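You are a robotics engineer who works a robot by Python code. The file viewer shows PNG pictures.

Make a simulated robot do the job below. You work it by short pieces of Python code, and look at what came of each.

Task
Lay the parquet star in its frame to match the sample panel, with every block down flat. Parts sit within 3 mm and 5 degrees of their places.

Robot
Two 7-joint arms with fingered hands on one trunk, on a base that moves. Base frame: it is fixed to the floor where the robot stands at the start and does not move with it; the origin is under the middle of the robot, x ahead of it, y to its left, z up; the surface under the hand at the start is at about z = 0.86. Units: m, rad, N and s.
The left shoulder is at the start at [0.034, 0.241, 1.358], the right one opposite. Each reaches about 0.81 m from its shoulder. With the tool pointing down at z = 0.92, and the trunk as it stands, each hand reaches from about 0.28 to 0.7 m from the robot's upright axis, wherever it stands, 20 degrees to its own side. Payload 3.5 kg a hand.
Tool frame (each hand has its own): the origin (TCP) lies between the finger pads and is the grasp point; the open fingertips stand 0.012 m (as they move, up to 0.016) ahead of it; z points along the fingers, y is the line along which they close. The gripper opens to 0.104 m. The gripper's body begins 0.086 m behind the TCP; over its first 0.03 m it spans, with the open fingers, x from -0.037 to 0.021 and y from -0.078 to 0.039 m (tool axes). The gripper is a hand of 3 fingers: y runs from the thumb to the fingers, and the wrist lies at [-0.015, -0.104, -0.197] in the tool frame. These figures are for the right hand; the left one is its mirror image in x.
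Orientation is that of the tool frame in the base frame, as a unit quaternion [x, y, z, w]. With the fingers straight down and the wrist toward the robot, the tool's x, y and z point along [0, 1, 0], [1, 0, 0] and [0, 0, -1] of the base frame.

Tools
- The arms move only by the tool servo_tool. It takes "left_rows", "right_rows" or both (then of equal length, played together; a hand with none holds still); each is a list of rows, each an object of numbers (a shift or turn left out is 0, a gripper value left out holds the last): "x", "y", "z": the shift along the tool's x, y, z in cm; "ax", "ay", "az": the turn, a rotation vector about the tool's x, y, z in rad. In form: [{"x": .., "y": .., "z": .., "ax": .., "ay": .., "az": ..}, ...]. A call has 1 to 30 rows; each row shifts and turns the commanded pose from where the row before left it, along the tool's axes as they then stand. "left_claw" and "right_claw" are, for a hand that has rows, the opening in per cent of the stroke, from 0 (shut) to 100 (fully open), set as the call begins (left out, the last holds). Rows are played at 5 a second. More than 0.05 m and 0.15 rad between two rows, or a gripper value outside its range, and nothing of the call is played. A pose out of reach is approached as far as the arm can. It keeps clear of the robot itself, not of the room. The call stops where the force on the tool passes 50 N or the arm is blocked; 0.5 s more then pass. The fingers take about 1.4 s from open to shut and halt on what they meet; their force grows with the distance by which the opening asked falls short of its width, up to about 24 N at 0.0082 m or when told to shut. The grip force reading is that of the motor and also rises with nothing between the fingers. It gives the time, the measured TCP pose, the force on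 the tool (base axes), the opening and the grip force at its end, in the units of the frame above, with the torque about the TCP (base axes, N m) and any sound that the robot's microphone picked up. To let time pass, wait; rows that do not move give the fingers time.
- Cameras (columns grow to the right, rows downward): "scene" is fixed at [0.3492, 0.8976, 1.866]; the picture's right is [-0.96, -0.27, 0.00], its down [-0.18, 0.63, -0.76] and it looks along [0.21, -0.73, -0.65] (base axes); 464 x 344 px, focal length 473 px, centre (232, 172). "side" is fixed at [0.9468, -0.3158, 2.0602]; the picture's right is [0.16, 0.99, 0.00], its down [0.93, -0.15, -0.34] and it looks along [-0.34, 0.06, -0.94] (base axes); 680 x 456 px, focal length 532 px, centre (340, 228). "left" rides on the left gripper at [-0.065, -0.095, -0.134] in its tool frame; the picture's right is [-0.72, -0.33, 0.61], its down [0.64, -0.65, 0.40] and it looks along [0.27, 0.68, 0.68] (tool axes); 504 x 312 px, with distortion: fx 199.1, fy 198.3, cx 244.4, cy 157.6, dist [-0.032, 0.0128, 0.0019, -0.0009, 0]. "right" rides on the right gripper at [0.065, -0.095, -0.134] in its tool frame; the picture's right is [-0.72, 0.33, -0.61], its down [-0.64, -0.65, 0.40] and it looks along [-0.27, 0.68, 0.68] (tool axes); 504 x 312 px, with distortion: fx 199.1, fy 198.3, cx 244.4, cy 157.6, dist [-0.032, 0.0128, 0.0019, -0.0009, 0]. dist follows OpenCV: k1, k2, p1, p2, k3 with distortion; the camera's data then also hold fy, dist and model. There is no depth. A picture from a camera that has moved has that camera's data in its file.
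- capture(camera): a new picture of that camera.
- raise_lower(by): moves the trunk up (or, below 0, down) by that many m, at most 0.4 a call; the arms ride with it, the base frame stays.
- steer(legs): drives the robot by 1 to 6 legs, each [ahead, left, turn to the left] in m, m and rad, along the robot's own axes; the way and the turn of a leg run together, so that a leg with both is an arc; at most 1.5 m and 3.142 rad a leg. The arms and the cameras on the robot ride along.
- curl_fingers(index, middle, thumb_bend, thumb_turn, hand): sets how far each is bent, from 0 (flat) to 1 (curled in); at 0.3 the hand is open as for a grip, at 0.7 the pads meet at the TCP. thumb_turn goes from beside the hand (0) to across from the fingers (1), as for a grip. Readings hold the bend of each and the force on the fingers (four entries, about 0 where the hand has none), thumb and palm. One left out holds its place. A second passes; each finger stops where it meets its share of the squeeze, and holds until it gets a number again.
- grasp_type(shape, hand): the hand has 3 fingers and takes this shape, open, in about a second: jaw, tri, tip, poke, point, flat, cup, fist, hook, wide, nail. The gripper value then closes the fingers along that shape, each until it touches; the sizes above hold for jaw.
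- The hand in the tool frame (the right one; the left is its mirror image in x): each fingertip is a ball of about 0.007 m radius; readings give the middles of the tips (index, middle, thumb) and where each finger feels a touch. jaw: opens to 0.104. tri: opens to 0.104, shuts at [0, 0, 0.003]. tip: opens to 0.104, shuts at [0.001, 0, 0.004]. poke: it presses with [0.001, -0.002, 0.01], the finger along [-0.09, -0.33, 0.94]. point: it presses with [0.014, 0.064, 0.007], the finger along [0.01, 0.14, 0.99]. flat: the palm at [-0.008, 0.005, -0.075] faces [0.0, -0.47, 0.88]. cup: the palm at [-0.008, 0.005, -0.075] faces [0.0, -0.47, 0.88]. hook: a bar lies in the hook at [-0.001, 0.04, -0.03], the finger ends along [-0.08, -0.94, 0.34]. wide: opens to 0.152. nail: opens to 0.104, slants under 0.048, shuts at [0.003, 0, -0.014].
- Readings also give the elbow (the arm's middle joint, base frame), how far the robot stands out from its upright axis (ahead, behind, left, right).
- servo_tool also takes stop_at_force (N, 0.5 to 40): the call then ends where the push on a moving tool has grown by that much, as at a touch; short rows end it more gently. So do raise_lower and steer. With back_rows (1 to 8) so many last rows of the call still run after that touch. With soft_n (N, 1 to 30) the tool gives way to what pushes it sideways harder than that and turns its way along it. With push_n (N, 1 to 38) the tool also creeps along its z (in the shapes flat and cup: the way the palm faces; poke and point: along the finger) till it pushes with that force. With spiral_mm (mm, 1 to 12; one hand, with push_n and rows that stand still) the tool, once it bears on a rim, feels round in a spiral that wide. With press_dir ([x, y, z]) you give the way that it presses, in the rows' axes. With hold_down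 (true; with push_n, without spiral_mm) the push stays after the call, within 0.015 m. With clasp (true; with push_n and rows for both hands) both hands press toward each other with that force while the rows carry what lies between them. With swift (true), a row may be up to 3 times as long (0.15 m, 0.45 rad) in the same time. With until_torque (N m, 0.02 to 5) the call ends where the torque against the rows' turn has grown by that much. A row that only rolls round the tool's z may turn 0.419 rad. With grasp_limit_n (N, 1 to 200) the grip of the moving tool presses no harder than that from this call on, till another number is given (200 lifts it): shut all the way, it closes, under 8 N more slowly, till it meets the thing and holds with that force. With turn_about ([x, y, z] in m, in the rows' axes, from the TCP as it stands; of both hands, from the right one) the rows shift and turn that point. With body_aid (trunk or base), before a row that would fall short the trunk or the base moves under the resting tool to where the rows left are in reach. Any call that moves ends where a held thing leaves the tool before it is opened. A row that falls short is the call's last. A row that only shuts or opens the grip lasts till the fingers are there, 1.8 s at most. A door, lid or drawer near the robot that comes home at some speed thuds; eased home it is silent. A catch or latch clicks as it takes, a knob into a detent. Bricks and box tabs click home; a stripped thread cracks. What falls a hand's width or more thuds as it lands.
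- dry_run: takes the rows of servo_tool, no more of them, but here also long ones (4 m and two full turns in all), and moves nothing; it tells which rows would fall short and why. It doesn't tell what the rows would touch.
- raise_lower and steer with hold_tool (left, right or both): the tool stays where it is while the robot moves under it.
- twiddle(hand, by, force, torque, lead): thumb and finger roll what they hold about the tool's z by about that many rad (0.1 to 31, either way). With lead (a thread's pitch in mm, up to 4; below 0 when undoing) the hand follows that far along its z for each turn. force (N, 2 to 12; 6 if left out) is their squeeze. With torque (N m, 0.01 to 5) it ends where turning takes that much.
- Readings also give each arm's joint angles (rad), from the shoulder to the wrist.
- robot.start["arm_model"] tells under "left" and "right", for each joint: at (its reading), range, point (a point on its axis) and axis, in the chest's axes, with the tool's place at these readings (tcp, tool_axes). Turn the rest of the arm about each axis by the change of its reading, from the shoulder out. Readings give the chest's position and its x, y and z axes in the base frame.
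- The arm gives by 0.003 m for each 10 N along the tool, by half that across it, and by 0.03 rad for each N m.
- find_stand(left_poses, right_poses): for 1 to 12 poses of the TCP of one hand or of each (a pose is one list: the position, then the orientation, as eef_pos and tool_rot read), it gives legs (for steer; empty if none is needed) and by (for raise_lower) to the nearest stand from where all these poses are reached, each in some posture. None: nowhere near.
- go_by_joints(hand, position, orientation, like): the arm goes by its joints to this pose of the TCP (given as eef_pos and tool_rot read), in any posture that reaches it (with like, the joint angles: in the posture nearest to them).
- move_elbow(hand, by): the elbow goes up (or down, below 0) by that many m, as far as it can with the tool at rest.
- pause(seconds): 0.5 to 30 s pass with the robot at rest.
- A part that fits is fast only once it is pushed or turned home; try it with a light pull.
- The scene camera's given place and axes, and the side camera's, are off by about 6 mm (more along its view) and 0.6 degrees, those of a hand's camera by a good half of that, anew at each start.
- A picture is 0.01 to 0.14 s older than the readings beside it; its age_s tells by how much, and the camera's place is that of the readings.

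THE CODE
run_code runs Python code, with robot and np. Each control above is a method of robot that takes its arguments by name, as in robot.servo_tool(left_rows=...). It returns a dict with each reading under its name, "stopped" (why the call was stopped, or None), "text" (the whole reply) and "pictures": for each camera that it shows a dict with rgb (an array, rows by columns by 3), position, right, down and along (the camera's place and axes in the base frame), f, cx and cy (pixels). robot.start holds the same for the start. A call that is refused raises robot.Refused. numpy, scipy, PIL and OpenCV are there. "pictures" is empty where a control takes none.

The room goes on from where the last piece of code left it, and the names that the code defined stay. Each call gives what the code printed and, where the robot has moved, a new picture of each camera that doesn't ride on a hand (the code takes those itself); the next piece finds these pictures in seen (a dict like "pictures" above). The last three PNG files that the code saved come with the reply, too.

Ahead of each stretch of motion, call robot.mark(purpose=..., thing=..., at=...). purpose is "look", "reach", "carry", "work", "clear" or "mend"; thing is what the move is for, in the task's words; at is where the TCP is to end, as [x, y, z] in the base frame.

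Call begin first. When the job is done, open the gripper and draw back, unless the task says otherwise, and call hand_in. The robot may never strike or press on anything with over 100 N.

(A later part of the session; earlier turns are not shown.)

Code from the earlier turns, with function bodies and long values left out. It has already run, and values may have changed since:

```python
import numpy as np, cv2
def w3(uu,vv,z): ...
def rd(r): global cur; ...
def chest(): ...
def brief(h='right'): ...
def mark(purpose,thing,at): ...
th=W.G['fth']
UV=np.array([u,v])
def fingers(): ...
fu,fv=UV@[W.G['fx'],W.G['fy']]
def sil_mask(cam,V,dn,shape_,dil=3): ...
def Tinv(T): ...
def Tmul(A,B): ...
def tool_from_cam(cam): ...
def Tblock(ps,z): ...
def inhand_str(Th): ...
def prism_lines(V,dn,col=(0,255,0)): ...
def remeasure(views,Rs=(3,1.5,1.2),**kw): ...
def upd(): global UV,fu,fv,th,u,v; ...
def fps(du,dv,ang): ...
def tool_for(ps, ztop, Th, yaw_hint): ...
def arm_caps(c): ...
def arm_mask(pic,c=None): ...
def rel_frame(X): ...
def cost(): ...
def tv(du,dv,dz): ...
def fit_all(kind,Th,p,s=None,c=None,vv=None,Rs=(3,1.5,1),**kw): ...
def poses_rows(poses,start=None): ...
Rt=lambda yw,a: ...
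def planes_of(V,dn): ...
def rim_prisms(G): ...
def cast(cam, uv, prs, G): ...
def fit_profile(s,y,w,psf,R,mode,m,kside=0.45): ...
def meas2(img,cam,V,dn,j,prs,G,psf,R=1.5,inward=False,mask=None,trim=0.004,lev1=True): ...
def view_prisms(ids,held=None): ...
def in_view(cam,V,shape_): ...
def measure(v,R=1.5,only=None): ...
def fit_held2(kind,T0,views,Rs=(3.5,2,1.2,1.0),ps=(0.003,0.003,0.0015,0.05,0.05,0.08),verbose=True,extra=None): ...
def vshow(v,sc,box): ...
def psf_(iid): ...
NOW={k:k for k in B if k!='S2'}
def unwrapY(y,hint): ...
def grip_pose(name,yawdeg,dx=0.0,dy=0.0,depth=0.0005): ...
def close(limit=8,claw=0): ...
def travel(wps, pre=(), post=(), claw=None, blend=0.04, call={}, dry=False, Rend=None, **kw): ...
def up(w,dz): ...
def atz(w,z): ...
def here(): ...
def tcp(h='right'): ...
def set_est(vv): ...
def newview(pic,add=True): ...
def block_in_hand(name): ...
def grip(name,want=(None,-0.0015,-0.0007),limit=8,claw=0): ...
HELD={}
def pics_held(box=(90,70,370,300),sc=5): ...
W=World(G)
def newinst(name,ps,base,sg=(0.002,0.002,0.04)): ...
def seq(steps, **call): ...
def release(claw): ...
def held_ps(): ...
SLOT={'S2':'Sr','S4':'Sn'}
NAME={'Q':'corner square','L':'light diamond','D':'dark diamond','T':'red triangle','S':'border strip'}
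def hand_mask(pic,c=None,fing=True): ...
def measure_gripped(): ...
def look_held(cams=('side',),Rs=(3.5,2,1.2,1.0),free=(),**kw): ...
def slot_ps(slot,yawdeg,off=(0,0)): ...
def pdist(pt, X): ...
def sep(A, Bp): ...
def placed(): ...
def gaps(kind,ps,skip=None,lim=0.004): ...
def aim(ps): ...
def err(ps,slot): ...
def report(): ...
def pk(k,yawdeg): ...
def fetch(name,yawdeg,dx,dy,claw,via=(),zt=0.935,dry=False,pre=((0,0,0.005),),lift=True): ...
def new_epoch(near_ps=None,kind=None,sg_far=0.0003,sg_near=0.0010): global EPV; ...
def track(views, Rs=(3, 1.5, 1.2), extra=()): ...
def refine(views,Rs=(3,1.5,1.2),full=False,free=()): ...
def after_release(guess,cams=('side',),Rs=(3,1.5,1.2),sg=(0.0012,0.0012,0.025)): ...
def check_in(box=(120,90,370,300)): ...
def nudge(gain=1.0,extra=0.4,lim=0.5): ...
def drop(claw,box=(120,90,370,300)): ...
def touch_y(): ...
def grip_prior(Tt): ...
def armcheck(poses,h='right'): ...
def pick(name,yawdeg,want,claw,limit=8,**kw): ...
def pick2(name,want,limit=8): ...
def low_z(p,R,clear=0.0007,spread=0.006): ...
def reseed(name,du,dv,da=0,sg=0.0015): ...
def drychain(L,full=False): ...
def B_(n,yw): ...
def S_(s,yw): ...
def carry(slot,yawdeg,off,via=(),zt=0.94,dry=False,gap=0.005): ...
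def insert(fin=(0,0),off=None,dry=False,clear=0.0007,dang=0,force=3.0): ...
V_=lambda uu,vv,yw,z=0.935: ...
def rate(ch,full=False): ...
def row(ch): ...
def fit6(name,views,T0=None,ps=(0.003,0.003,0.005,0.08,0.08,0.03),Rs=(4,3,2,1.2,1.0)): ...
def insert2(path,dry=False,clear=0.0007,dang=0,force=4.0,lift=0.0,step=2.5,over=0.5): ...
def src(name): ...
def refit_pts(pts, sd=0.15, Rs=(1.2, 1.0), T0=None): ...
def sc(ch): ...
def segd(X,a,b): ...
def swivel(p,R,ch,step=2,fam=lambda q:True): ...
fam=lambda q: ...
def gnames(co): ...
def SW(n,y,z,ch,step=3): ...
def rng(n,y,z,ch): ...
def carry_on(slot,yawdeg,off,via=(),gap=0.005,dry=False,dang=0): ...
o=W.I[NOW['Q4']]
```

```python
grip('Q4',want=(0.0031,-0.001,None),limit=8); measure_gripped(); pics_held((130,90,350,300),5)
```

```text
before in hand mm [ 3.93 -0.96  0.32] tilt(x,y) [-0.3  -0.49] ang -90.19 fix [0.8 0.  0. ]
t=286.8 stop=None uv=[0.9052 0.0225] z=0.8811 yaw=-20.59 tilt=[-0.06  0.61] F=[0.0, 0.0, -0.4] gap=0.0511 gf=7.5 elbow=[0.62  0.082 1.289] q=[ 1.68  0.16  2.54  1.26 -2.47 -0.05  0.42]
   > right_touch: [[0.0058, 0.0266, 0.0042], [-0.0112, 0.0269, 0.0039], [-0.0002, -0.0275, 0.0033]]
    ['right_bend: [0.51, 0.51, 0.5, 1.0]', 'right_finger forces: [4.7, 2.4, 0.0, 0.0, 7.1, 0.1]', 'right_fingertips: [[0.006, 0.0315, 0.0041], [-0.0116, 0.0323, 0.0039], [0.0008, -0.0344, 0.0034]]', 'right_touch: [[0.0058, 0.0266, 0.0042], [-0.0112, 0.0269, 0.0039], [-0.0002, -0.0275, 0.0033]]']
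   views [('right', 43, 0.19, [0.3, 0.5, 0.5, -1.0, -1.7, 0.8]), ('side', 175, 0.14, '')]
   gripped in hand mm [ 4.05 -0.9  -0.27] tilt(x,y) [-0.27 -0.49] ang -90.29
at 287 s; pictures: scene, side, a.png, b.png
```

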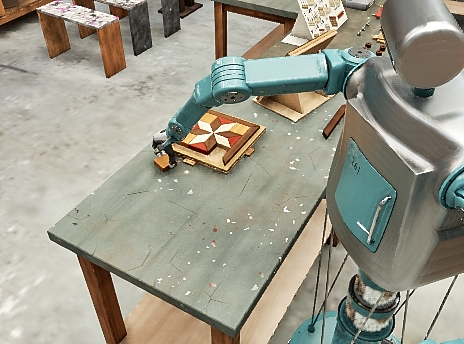

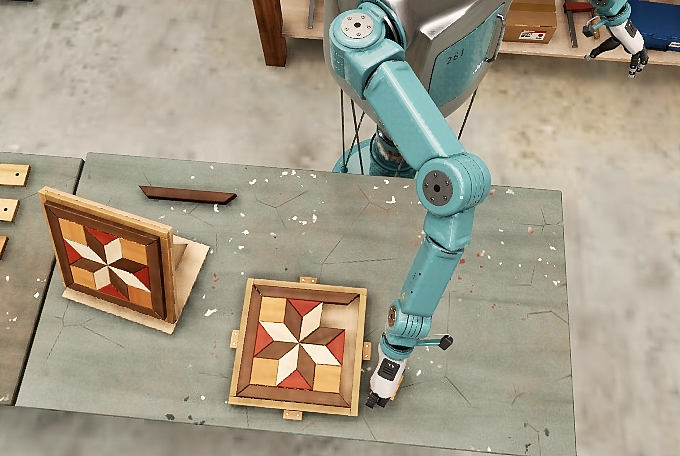

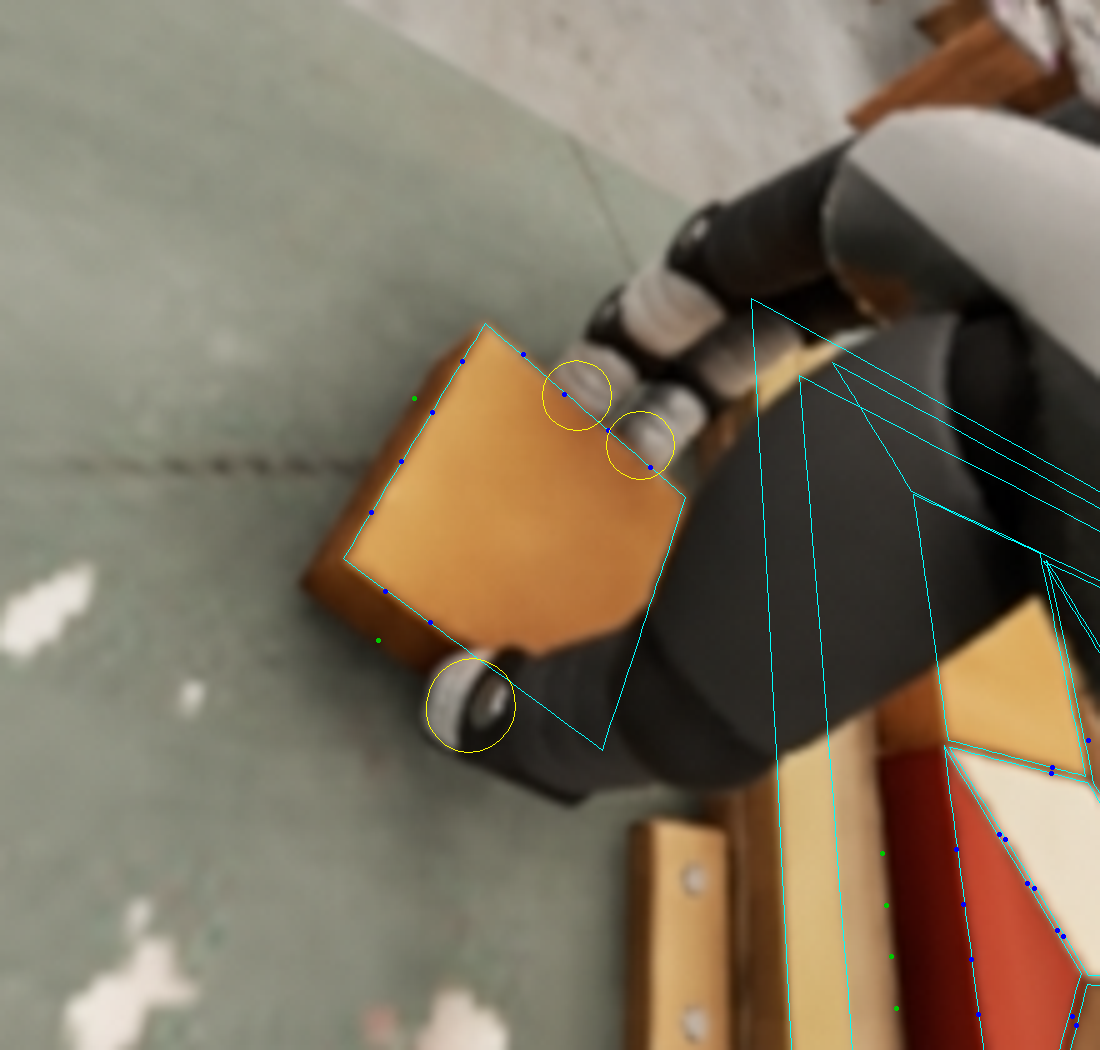

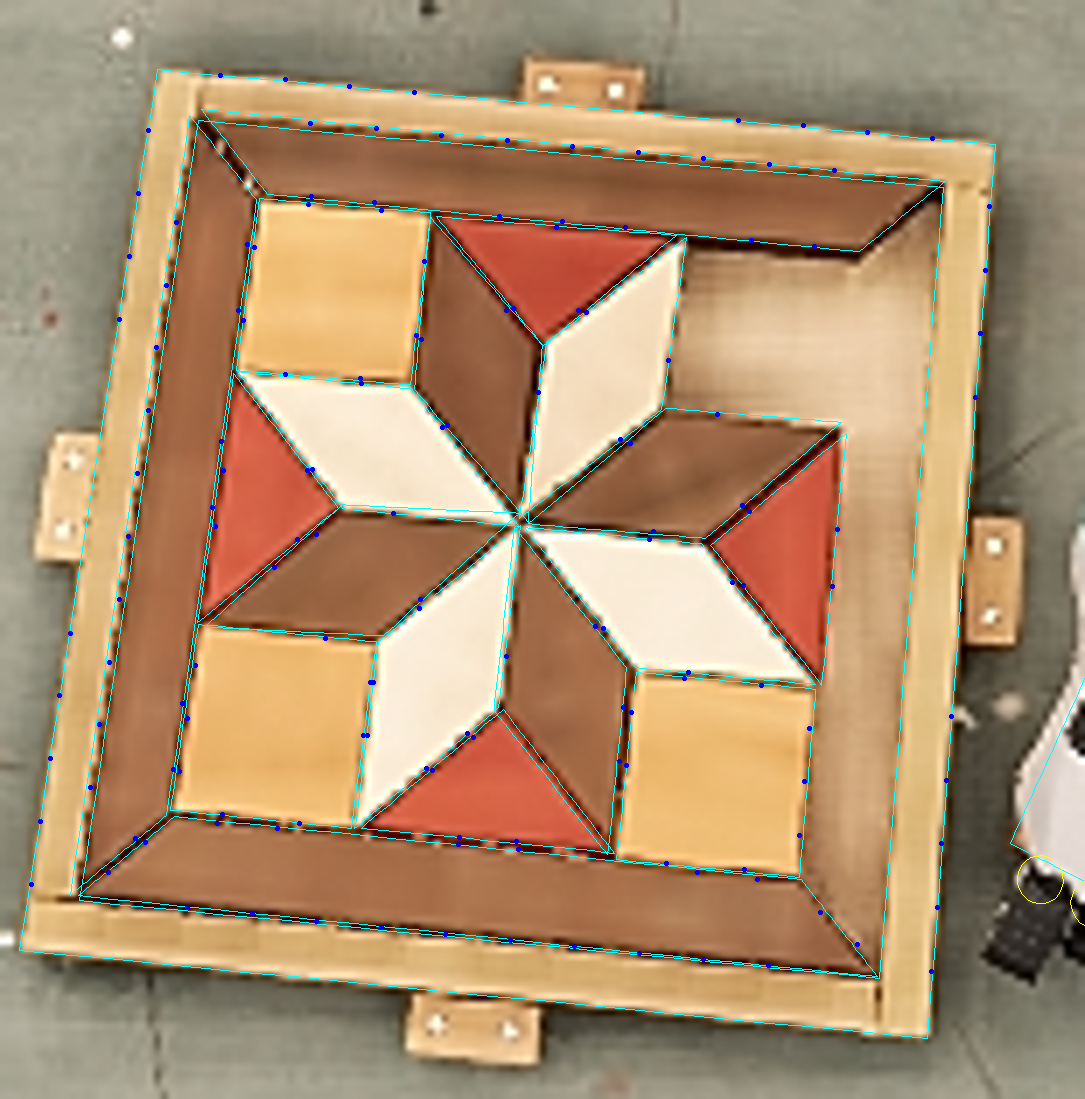

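```python
HELD.update(slot='Qnl',yaw=0); SLOT['Q4']='Qnl'
def qps(du,dv,da):
    ps=slot_ps('Qnl',0,(du,dv)); ps[2]+=np.radians(da); return ps
for q_ in [(0,57,-8),(3.2,56,-8),(1.4,53,-4),(-0.2,48,0),(-0.3,20,0),(-0.3,1,0)]:
    print(q_,gaps('Q',qps(*q_),lim=0.005))
mark('carry',NAME['Q'],w3(fu-0.0676,fv+0.0646,0.904))
r=travel([atz(here(),0.925)],pre=[(0,0,0.004)])
if r is not None:
    r=rd(robot.move_elbow(hand='right',by=-0.22)); brief(); fingers()
    print(carry_on('Qnl',0,(-0.3,57),dang=-8,dry=True))
```

```text
(0, 57, -8) {'Sn': 1.3, 'd2': 2.1}
(3.2, 56, -8) {'Sn': 2.9, 'd2': -1.3, 'Tl': 1.8}
(1.4, 53, -4) {'Sn': 0.6, 'd2': -1.5, 'Tl': 1.8}
(-0.2, 48, 0) {'Sn': 0.8, 'd2': -1.5, 'Tl': 1.8}
(-0.3, 20, 0) {'Sn': 0.7, 'd2': -1.4, 'Tl': 1.9}
(-0.3, 1, 0) {'Sn': 0.7, 'Tn': 3.2, 'd3': -0.2, 'd2': -1.4, 'Tl': 2.2}
t=288.0 stop=None uv=[0.9051 0.0221] z=0.9261 yaw=-20.59 tilt=[ 0.21 -0.15] F=[0.6, -0.2, -0.5] gap=0.0507 gf=7.8 elbow=[0.618 0.083 1.331] q=[ 1.83  0.15  2.54  1.39 -2.48 -0.04  0.36]
   > right_touch: [[0.0056, 0.027, 0.0041], [-0.0099, 0.0269, 0.0043], [0.0, -0.0287, 0.0035]]
   rows 4 miss mm [-0.07  0.31  1.1 ] yaw deg 0.02
t=290.7 stop=None uv=[0.9055 0.0222] z=0.9266 yaw=-20.69 tilt=[ 0.05 -0.1 ] F=[-0.9, -0.2, -0.6] gap=0.0503 gf=7.8 elbow=[0.525 0.091 1.109] q=[ 0.93 -0.12  1.15  1.39 -0.9  -1.05  0.13]
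   > right_touch: [[0.0063, 0.0266, 0.0043], [-0.0101, 0.0269, 0.0041], [0.0004, -0.0294, 0.0029]]
    ['right_bend: [0.51, 0.51, 0.51, 0.99]', 'right_finger forces: [4.7, 2.3, 0.0, 0.0, 7.0, 0.1]', 'right_fingertips: [[0.0061, 0.0302, 0.0038], [-0.0113, 0.032, 0.0038], [0.0013, -0.0332, 0.0028]]', 'right_touch: [[0.0063, 0.0266, 0.0043], [-0.0101, 0.0269, 0.0041], [0.0004, -0.0294, 0.0029]]']
NOT MOVED: 7 every row is in reach elbow min z 1.055 panel 0.311 ik err 0.0001 elbow end [0.43 0.08 1.06]
None
at 291 s; pictures: scene, side
```

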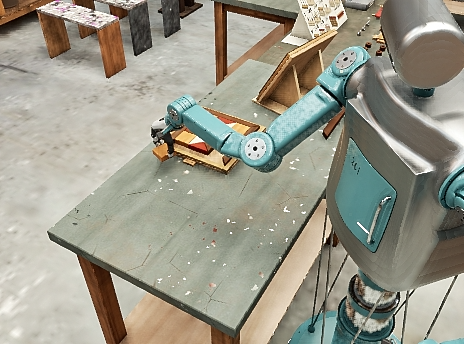

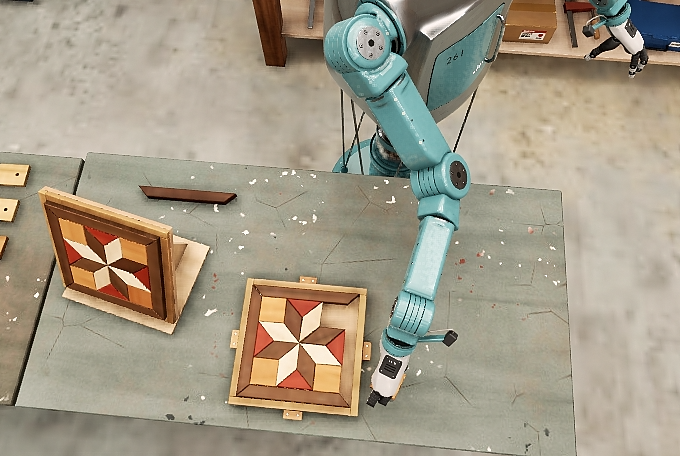

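```python
ps=qps(0,58.3,-10); hov=tool_for(ps,W.G['zf']+2*W.G['h']+0.004,HELD['Th'],th+np.radians(-10)); HELD.update(off=(0,58.3))
r=travel([atz(hov,0.925),hov],blend=0.02,ease_end=(0.15,0.4,0.75))
if r is not None:
    fingers(); HELD['hov']=hov; HELD['miss']=UV@(tcp()[0]-hov[:3])[:2]*1000
    look_held(); pics_held((120,90,370,300),6); g=held_ps(); print(err(g,'Qnl'),gaps('Q',g,lim=0.006))
```

```text
t=292.6 stop=None uv=[ 0.7743 -0.0469] z=0.9141 yaw=-9.76 tilt=[0.03 0.16] F=[-0.5, -0.2, 0.1] gap=0.0497 gf=7.7 elbow=[ 0.412 -0.031  1.   ] q=[ 0.24 -0.1   0.8   2.04 -0.28 -1.43  0.09]
   > right_touch: [[0.0059, 0.0275, 0.0034], [-0.011, 0.0266, 0.0044], [0.0007, -0.0288, 0.002]]
   rows 7 miss mm [-1.01 -0.45  0.53] yaw deg -0.05
    ['right_bend: [0.51, 0.51, 0.51, 1.0]', 'right_finger forces: [4.9, 2.1, 0.0, 0.0, 7.0, 0.0]', 'right_fingertips: [[0.0061, 0.0302, 0.0038], [-0.0113, 0.032, 0.0038], [0.0013, -0.0332, 0.0028]]', 'right_touch: [[0.0059, 0.0275, 0.0034], [-0.011, 0.0266, 0.0044], [0.0007, -0.0288, 0.002]]']
   views [('right', 71, 0.29, [-0.6, -0.4, 0.6, -0.5, -1.8, 1.0])]
   held n [9] mad 0.28 sd [0.26 0.22 0.5 ] [0.52 0.82 0.39]
   hand only  in hand mm [ 3.79 -1.07 -0.22] tilt(x,y) [ 0.64 -0.63] ang -90.39
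   held n [9, 1] mad 0.41 sd [0.26 0.21 0.48] [0.52 0.81 0.37]
   all        in hand mm [ 3.71 -1.07 -0.05] tilt(x,y) [ 0.64 -0.51] ang -90.57
   bottom corners (frame mm) [[-99.6, 103.4], [-45.2, 93.5], [-35.3, 147.9], [-89.8, 157.8]] over floor [21.  21.4 20.8 20.4]
[  0.09  58.15 -10.27] {'Sn': 2.6, 'd2': 3.1}
at 293 s; pictures: scene, side, a.png, b.png
```

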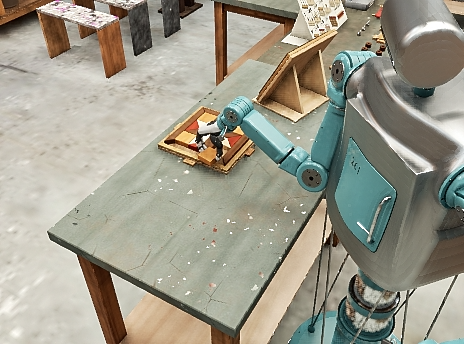

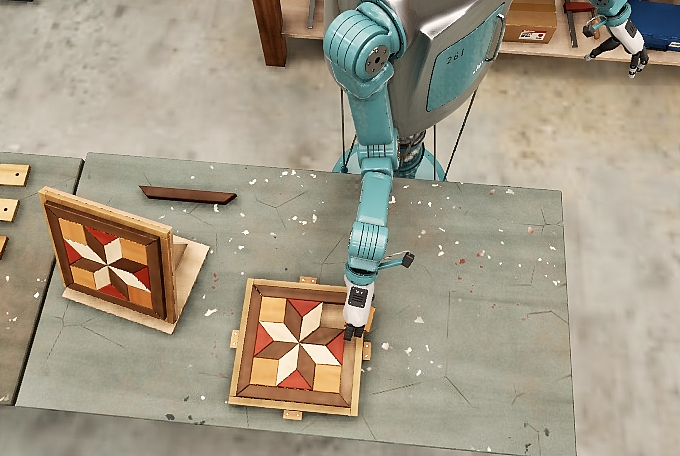

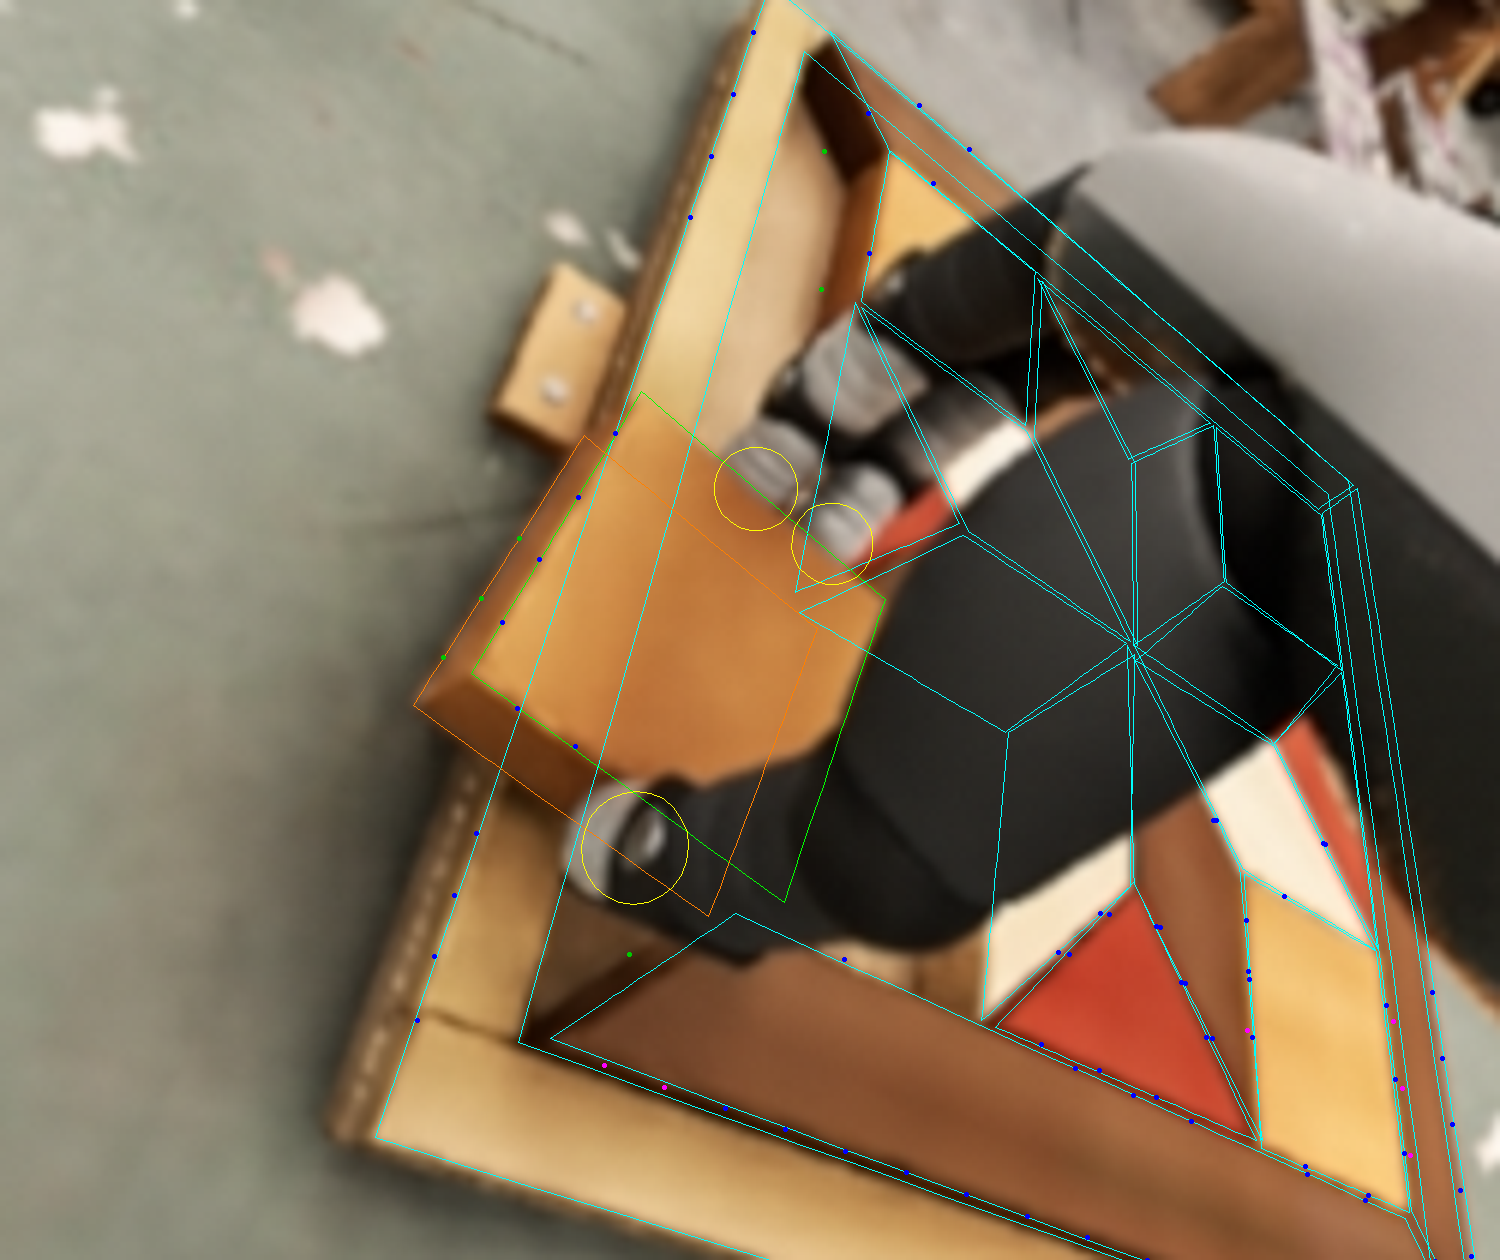

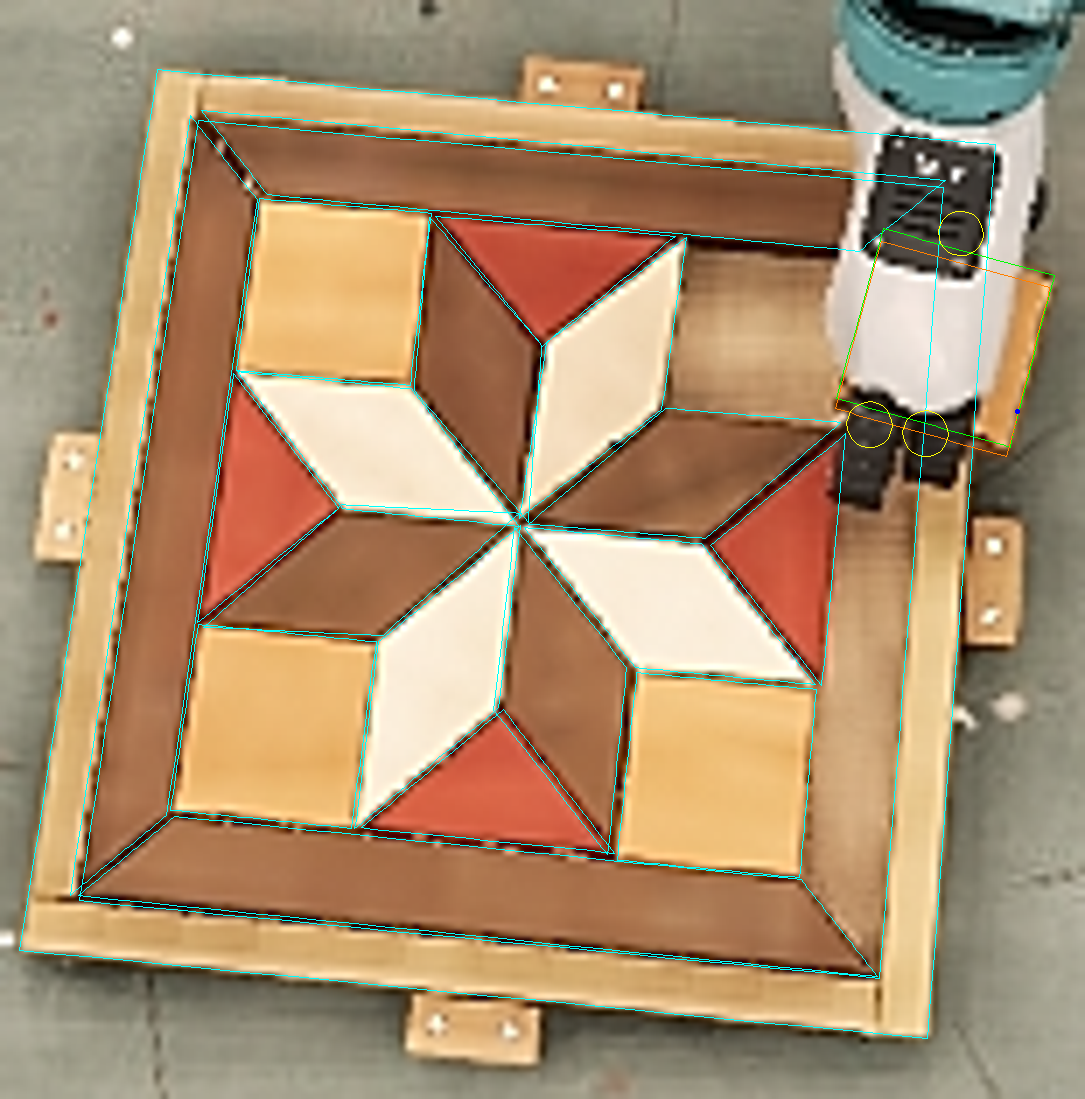

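```python
def steps3(path,z=None,step=2.5):
    p,R=tcp(); st=[]; pp=p[:2].copy(); yy=0.; A=[aim(qps(*q_)) for q_ in path]
    for j,(p1,R1,dy) in enumerate(A):
        d=UV@(p1[:2]-pp)*1000; da=dy-yy
        if j==0 and z is not None:
            dz=(z-p[2])*1000; d1=max(dz*0.2,-2); m=max(1,int(np.ceil(abs(dz-d1)/4.9))); st+=[(d[0],d[1],d1,da)]+[(0,0,(dz-d1)/m,0)]*m
        else:
            n_=max(1,int(np.ceil(np.linalg.norm(d)/step))); st+=[(d[0]/n_,d[1]/n_,0,da/n_)]*n_
        pp=p1[:2].copy(); yy=dy
    return st
pB,R1,_=aim(qps(0,0,0)); zl=low_z(pB,R1,0.001); print(zl)
st=steps3([(0.1,58,-10.2),(4.5,55.5,-10),(2.8,53,-6),(1.1,49.5,-2),(0.4,45,0)],zl); print(np.round(st,2))
seq(st,stop_at_force=3); fingers()
reseed('D4',-0.6,0.9,-1); HELD['fin']=qps(0.3,45,0); g=check_in()
```

```text
0.9052240805694057
[[-0.   -0.12 -1.5   0.07]
 [ 0.    0.   -3.01  0.  ]
 [ 0.    0.   -3.01  0.  ]
 [ 1.47 -0.83  0.    0.07]
 [ 1.47 -0.83  0.    0.07]
 [ 1.47 -0.83  0.    0.07]
 [-0.72 -1.23  0.    2.  ]
 [-0.72 -1.23  0.    2.  ]
 [-0.72 -1.72  0.    2.  ]
 [-0.72 -1.72  0.    2.  ]
 [-0.29 -2.23  0.    1.  ]
 [-0.29 -2.23  0.    1.  ]]
t=295.3 stop=None uv=[ 0.7762 -0.0581] z=0.9051 yaw=0.26 tilt=[-0.18 -0.14] F=[-0.2, 0.3, -1.1] gap=0.0497 gf=7.9 elbow=[ 0.426 -0.161  1.006] q=[-0.07  0.23  0.6   2.02  0.08 -1.41  0.33]
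   > right_touch: [[0.0056, 0.0266, 0.0037], [-0.0101, 0.0269, 0.0041], [-0.0002, -0.029, 0.0032]]
    ['right_bend: [0.51, 0.51, 0.51, 1.0]', 'right_finger forces: [4.9, 2.2, 0.1, 0.0, 7.1, 0.0]', 'right_fingertips: [[0.0061, 0.0302, 0.0038], [-0.0113, 0.032, 0.0038], [0.0, -0.0337, 0.003]]', 'right_touch: [[0.0056, 0.0266, 0.0037], [-0.0101, 0.0269, 0.0041], [-0.0002, -0.029, 0.0032]]']
   views [('right', 75, 0.19, [-0.4, 0.3, 0.4, -0.3, -1.7, 1.7])]
   held n [7] mad 0.35 sd [0.27 0.26 0.44] [1.02 0.67 0.48]
   hand only  in hand mm [ 3.55 -1.23 -0.07] tilt(x,y) [ 0.48 -0.43] ang -90.80
   held n [7, 1] mad 0.32 sd [0.27 0.23 0.42] [0.97 0.65 0.43]
   all        in hand mm [ 3.51 -1.2  -0.01] tilt(x,y) [ 0.54 -0.47] ang -90.85
   bottom corners (frame mm) [[-94.4, 85.5], [-39.1, 84.9], [-38.5, 140.3], [-93.9, 140.8]] over floor [12.2 12.8 12.2 11.6]
   now [ 1.05 45.35 -0.55] wanted [ 0.3 45.   0. ] {'Sn': 2.3, 'd2': -0.2, 'Tl': 0.8}
at 295 s; pictures: scene, side, a.png, b.png
```

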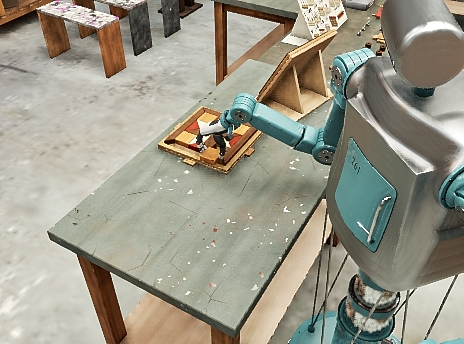

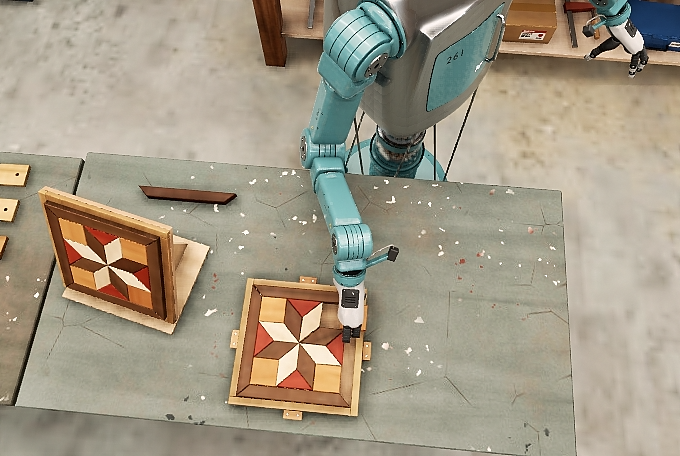

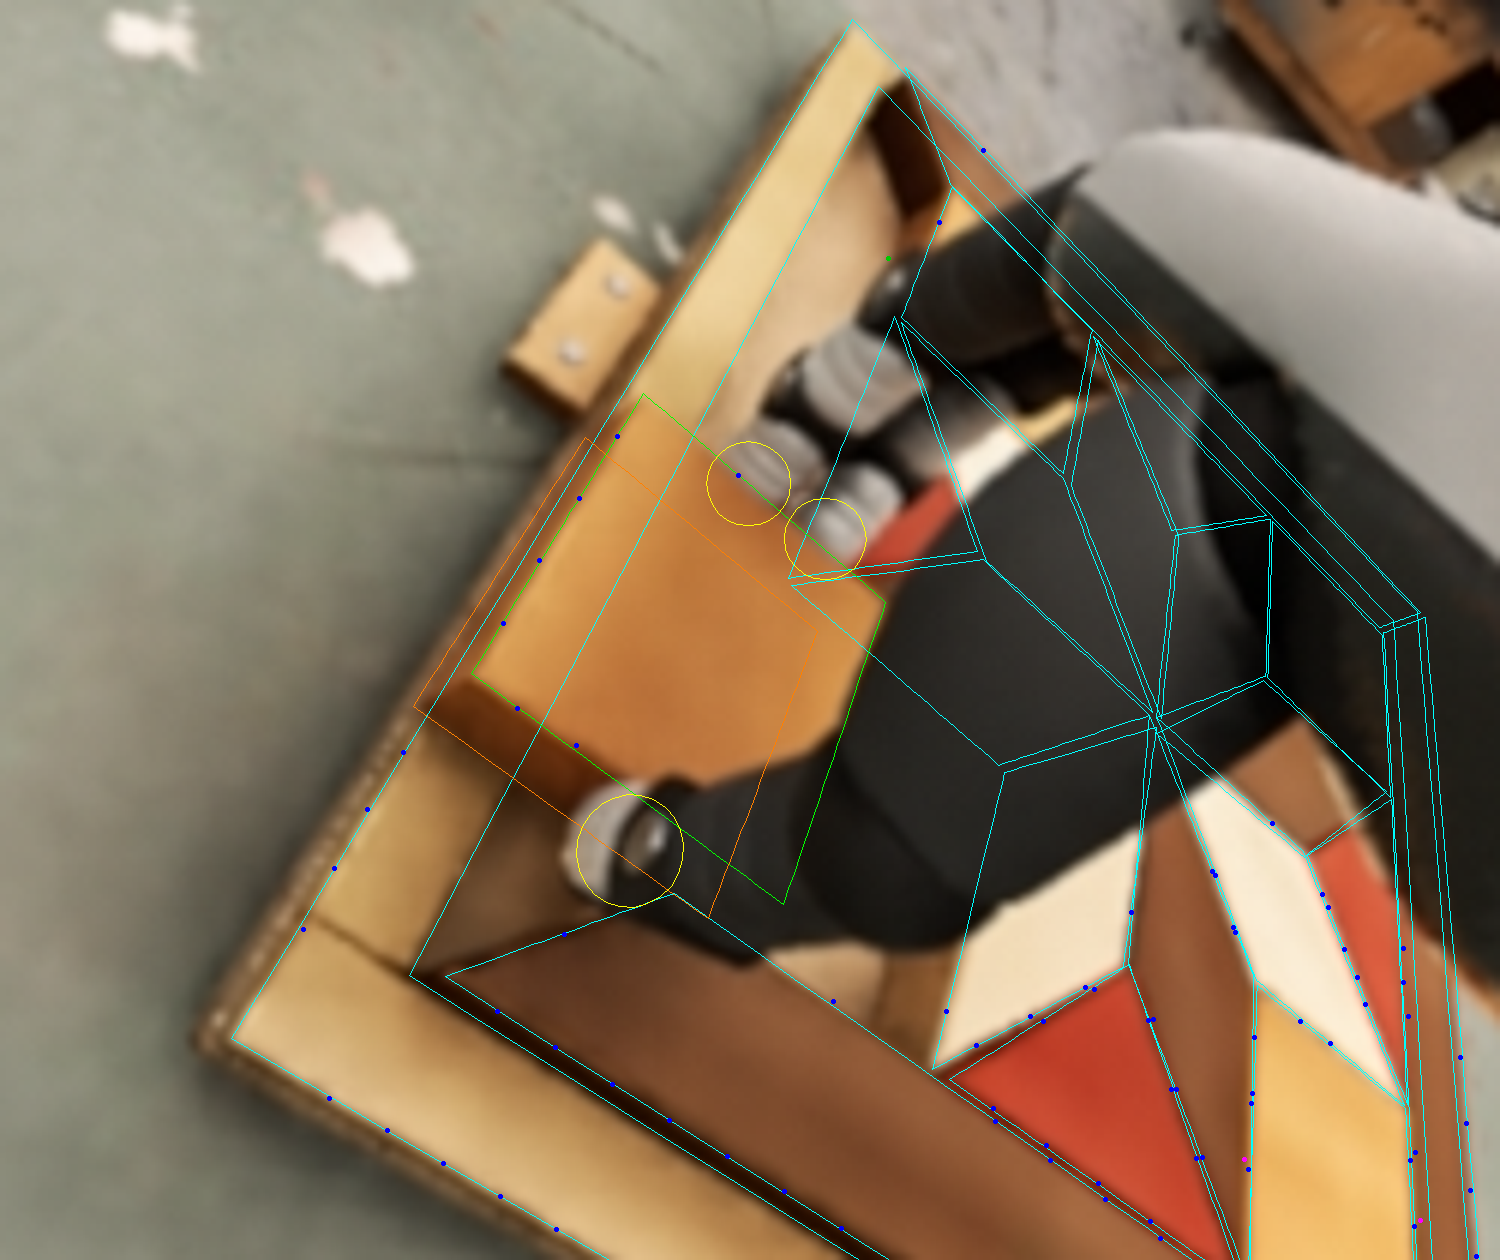

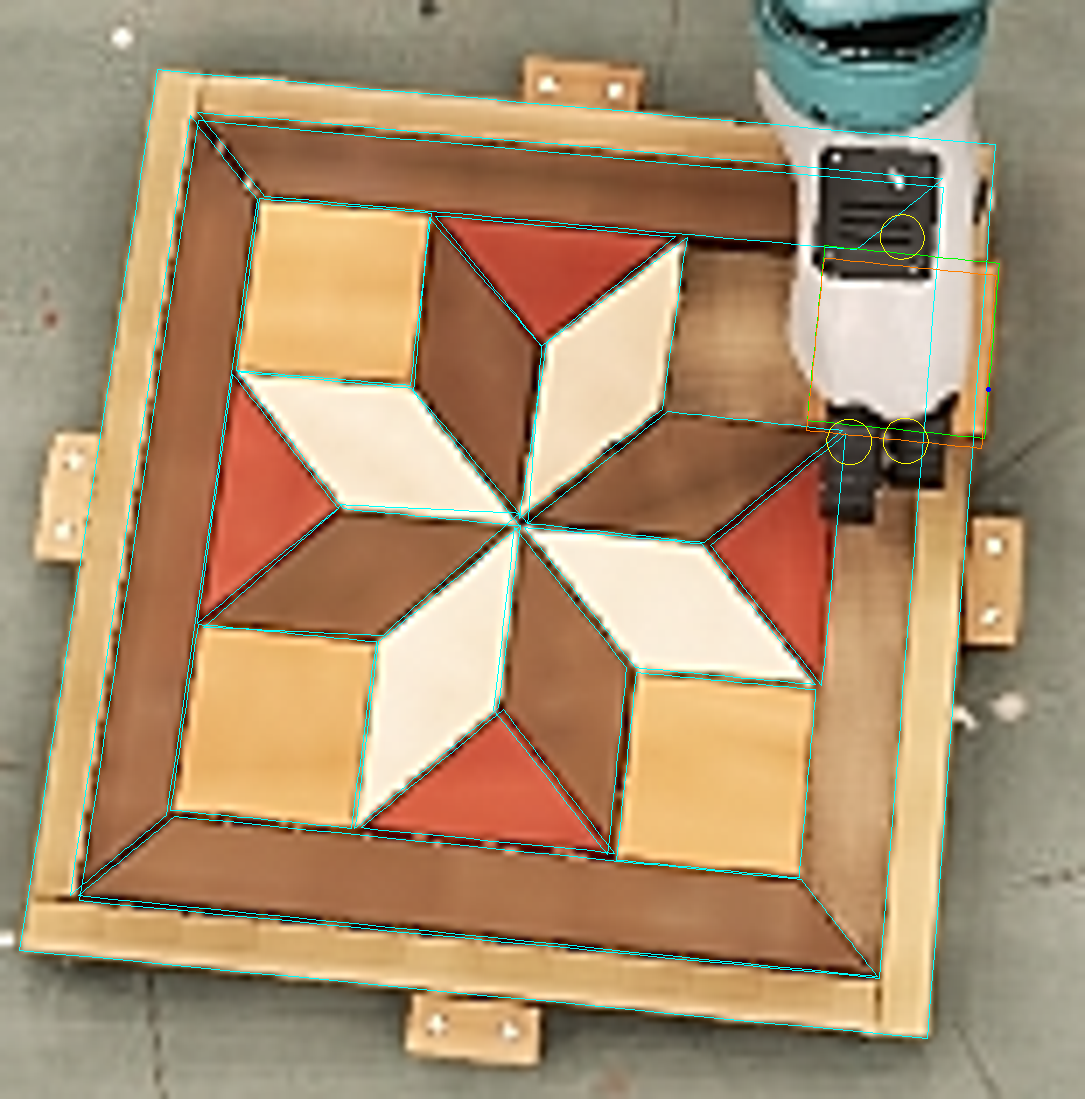

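```python
st=steps3([(0.4,30,0),(0.3,8,0)],None,step=4.9); st2=steps3([(0.3,8,0),(0.2,1.2,0)],None,step=2.4)
tot=np.array(steps3([(0.3,8,0)],None,step=1000)[0]); last=np.array(steps3([(0.2,1.2,0)],None,step=1000)[0])-tot
st=[list(s_) for s_ in st]; st[0][2]=0.7; st+=[tuple(last/3)]*3; print(np.round(st,2))
seq(st,stop_at_force=3); fingers()
reseed('D4',-0.2,0.5,-0.3); HELD['fin']=qps(0.2,1.2,0); g=check_in()
```

```text
[[-0.16 -3.83  0.7   0.14]
 [-0.16 -3.83  0.    0.14]
 [-0.16 -3.83  0.    0.14]
 [-0.16 -3.83  0.    0.14]
 [-0.02 -4.4   0.    0.  ]
 [-0.02 -4.4   0.    0.  ]
 [-0.02 -4.4   0.    0.  ]
 [-0.02 -4.4   0.    0.  ]
 [-0.02 -4.4   0.    0.  ]
 [-0.03 -2.27  0.    0.  ]
 [-0.03 -2.27  0.    0.  ]
 [-0.03 -2.27  0.    0.  ]]
t=298.2 stop=None uv=[ 0.7753 -0.1033] z=0.9069 yaw=0.83 tilt=[-0.16  0.02] F=[0.4, 0.5, -1.3] gap=0.0497 gf=7.6 elbow=[ 0.416 -0.187  1.01 ] q=[-0.15  0.26  0.72  2.03  0.2  -1.38  0.26]
   > right_touch: [[0.0053, 0.0268, 0.0041], [-0.0094, 0.0266, 0.0041], [0.0, -0.0296, 0.003]]
    ['right_bend: [0.51, 0.51, 0.51, 1.0]', 'right_finger forces: [4.9, 2.0, 0.0, 0.1, 7.1, 0.0]', 'right_fingertips: [[0.0061, 0.0302, 0.0038], [-0.0103, 0.0322, 0.0042], [0.0002, -0.0339, 0.0032]]', 'right_touch: [[0.0053, 0.0268, 0.0041], [-0.0094, 0.0266, 0.0041], [0.0, -0.0296, 0.003]]']
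   views [('right', 110, 0.11, [-0.7, 0.0, -0.2, -0.8, -1.3, -0.6])]
   held n [11] mad 0.30 sd [0.25 0.21 0.45] [0.68 0.68 0.37]
   hand only  in hand mm [ 3.46 -1.15 -0.02] tilt(x,y) [1.42 0.23] ang -90.82
   held n [12, 1] mad 0.65 sd [0.25 0.2  0.44] [0.67 0.68 0.36]
   all        in hand mm [ 3.39 -1.08  0.03] tilt(x,y) [1.8  0.45] ang -90.68
   bottom corners (frame mm) [[-95.7, 40.5], [-40.4, 40.7], [-40.6, 96.0], [-95.9, 95.8]] over floor [14.9 14.5 12.6 13.1]
   now [-0.49  0.96  0.18] wanted [0.2 1.2 0. ] {'Sn': 0.7, 'Tn': 2.4, 'd3': -0.5, 'd2': 0.7, 'Tl': 2.0}
at 298 s; pictures: scene, side, a.png, b.png
```

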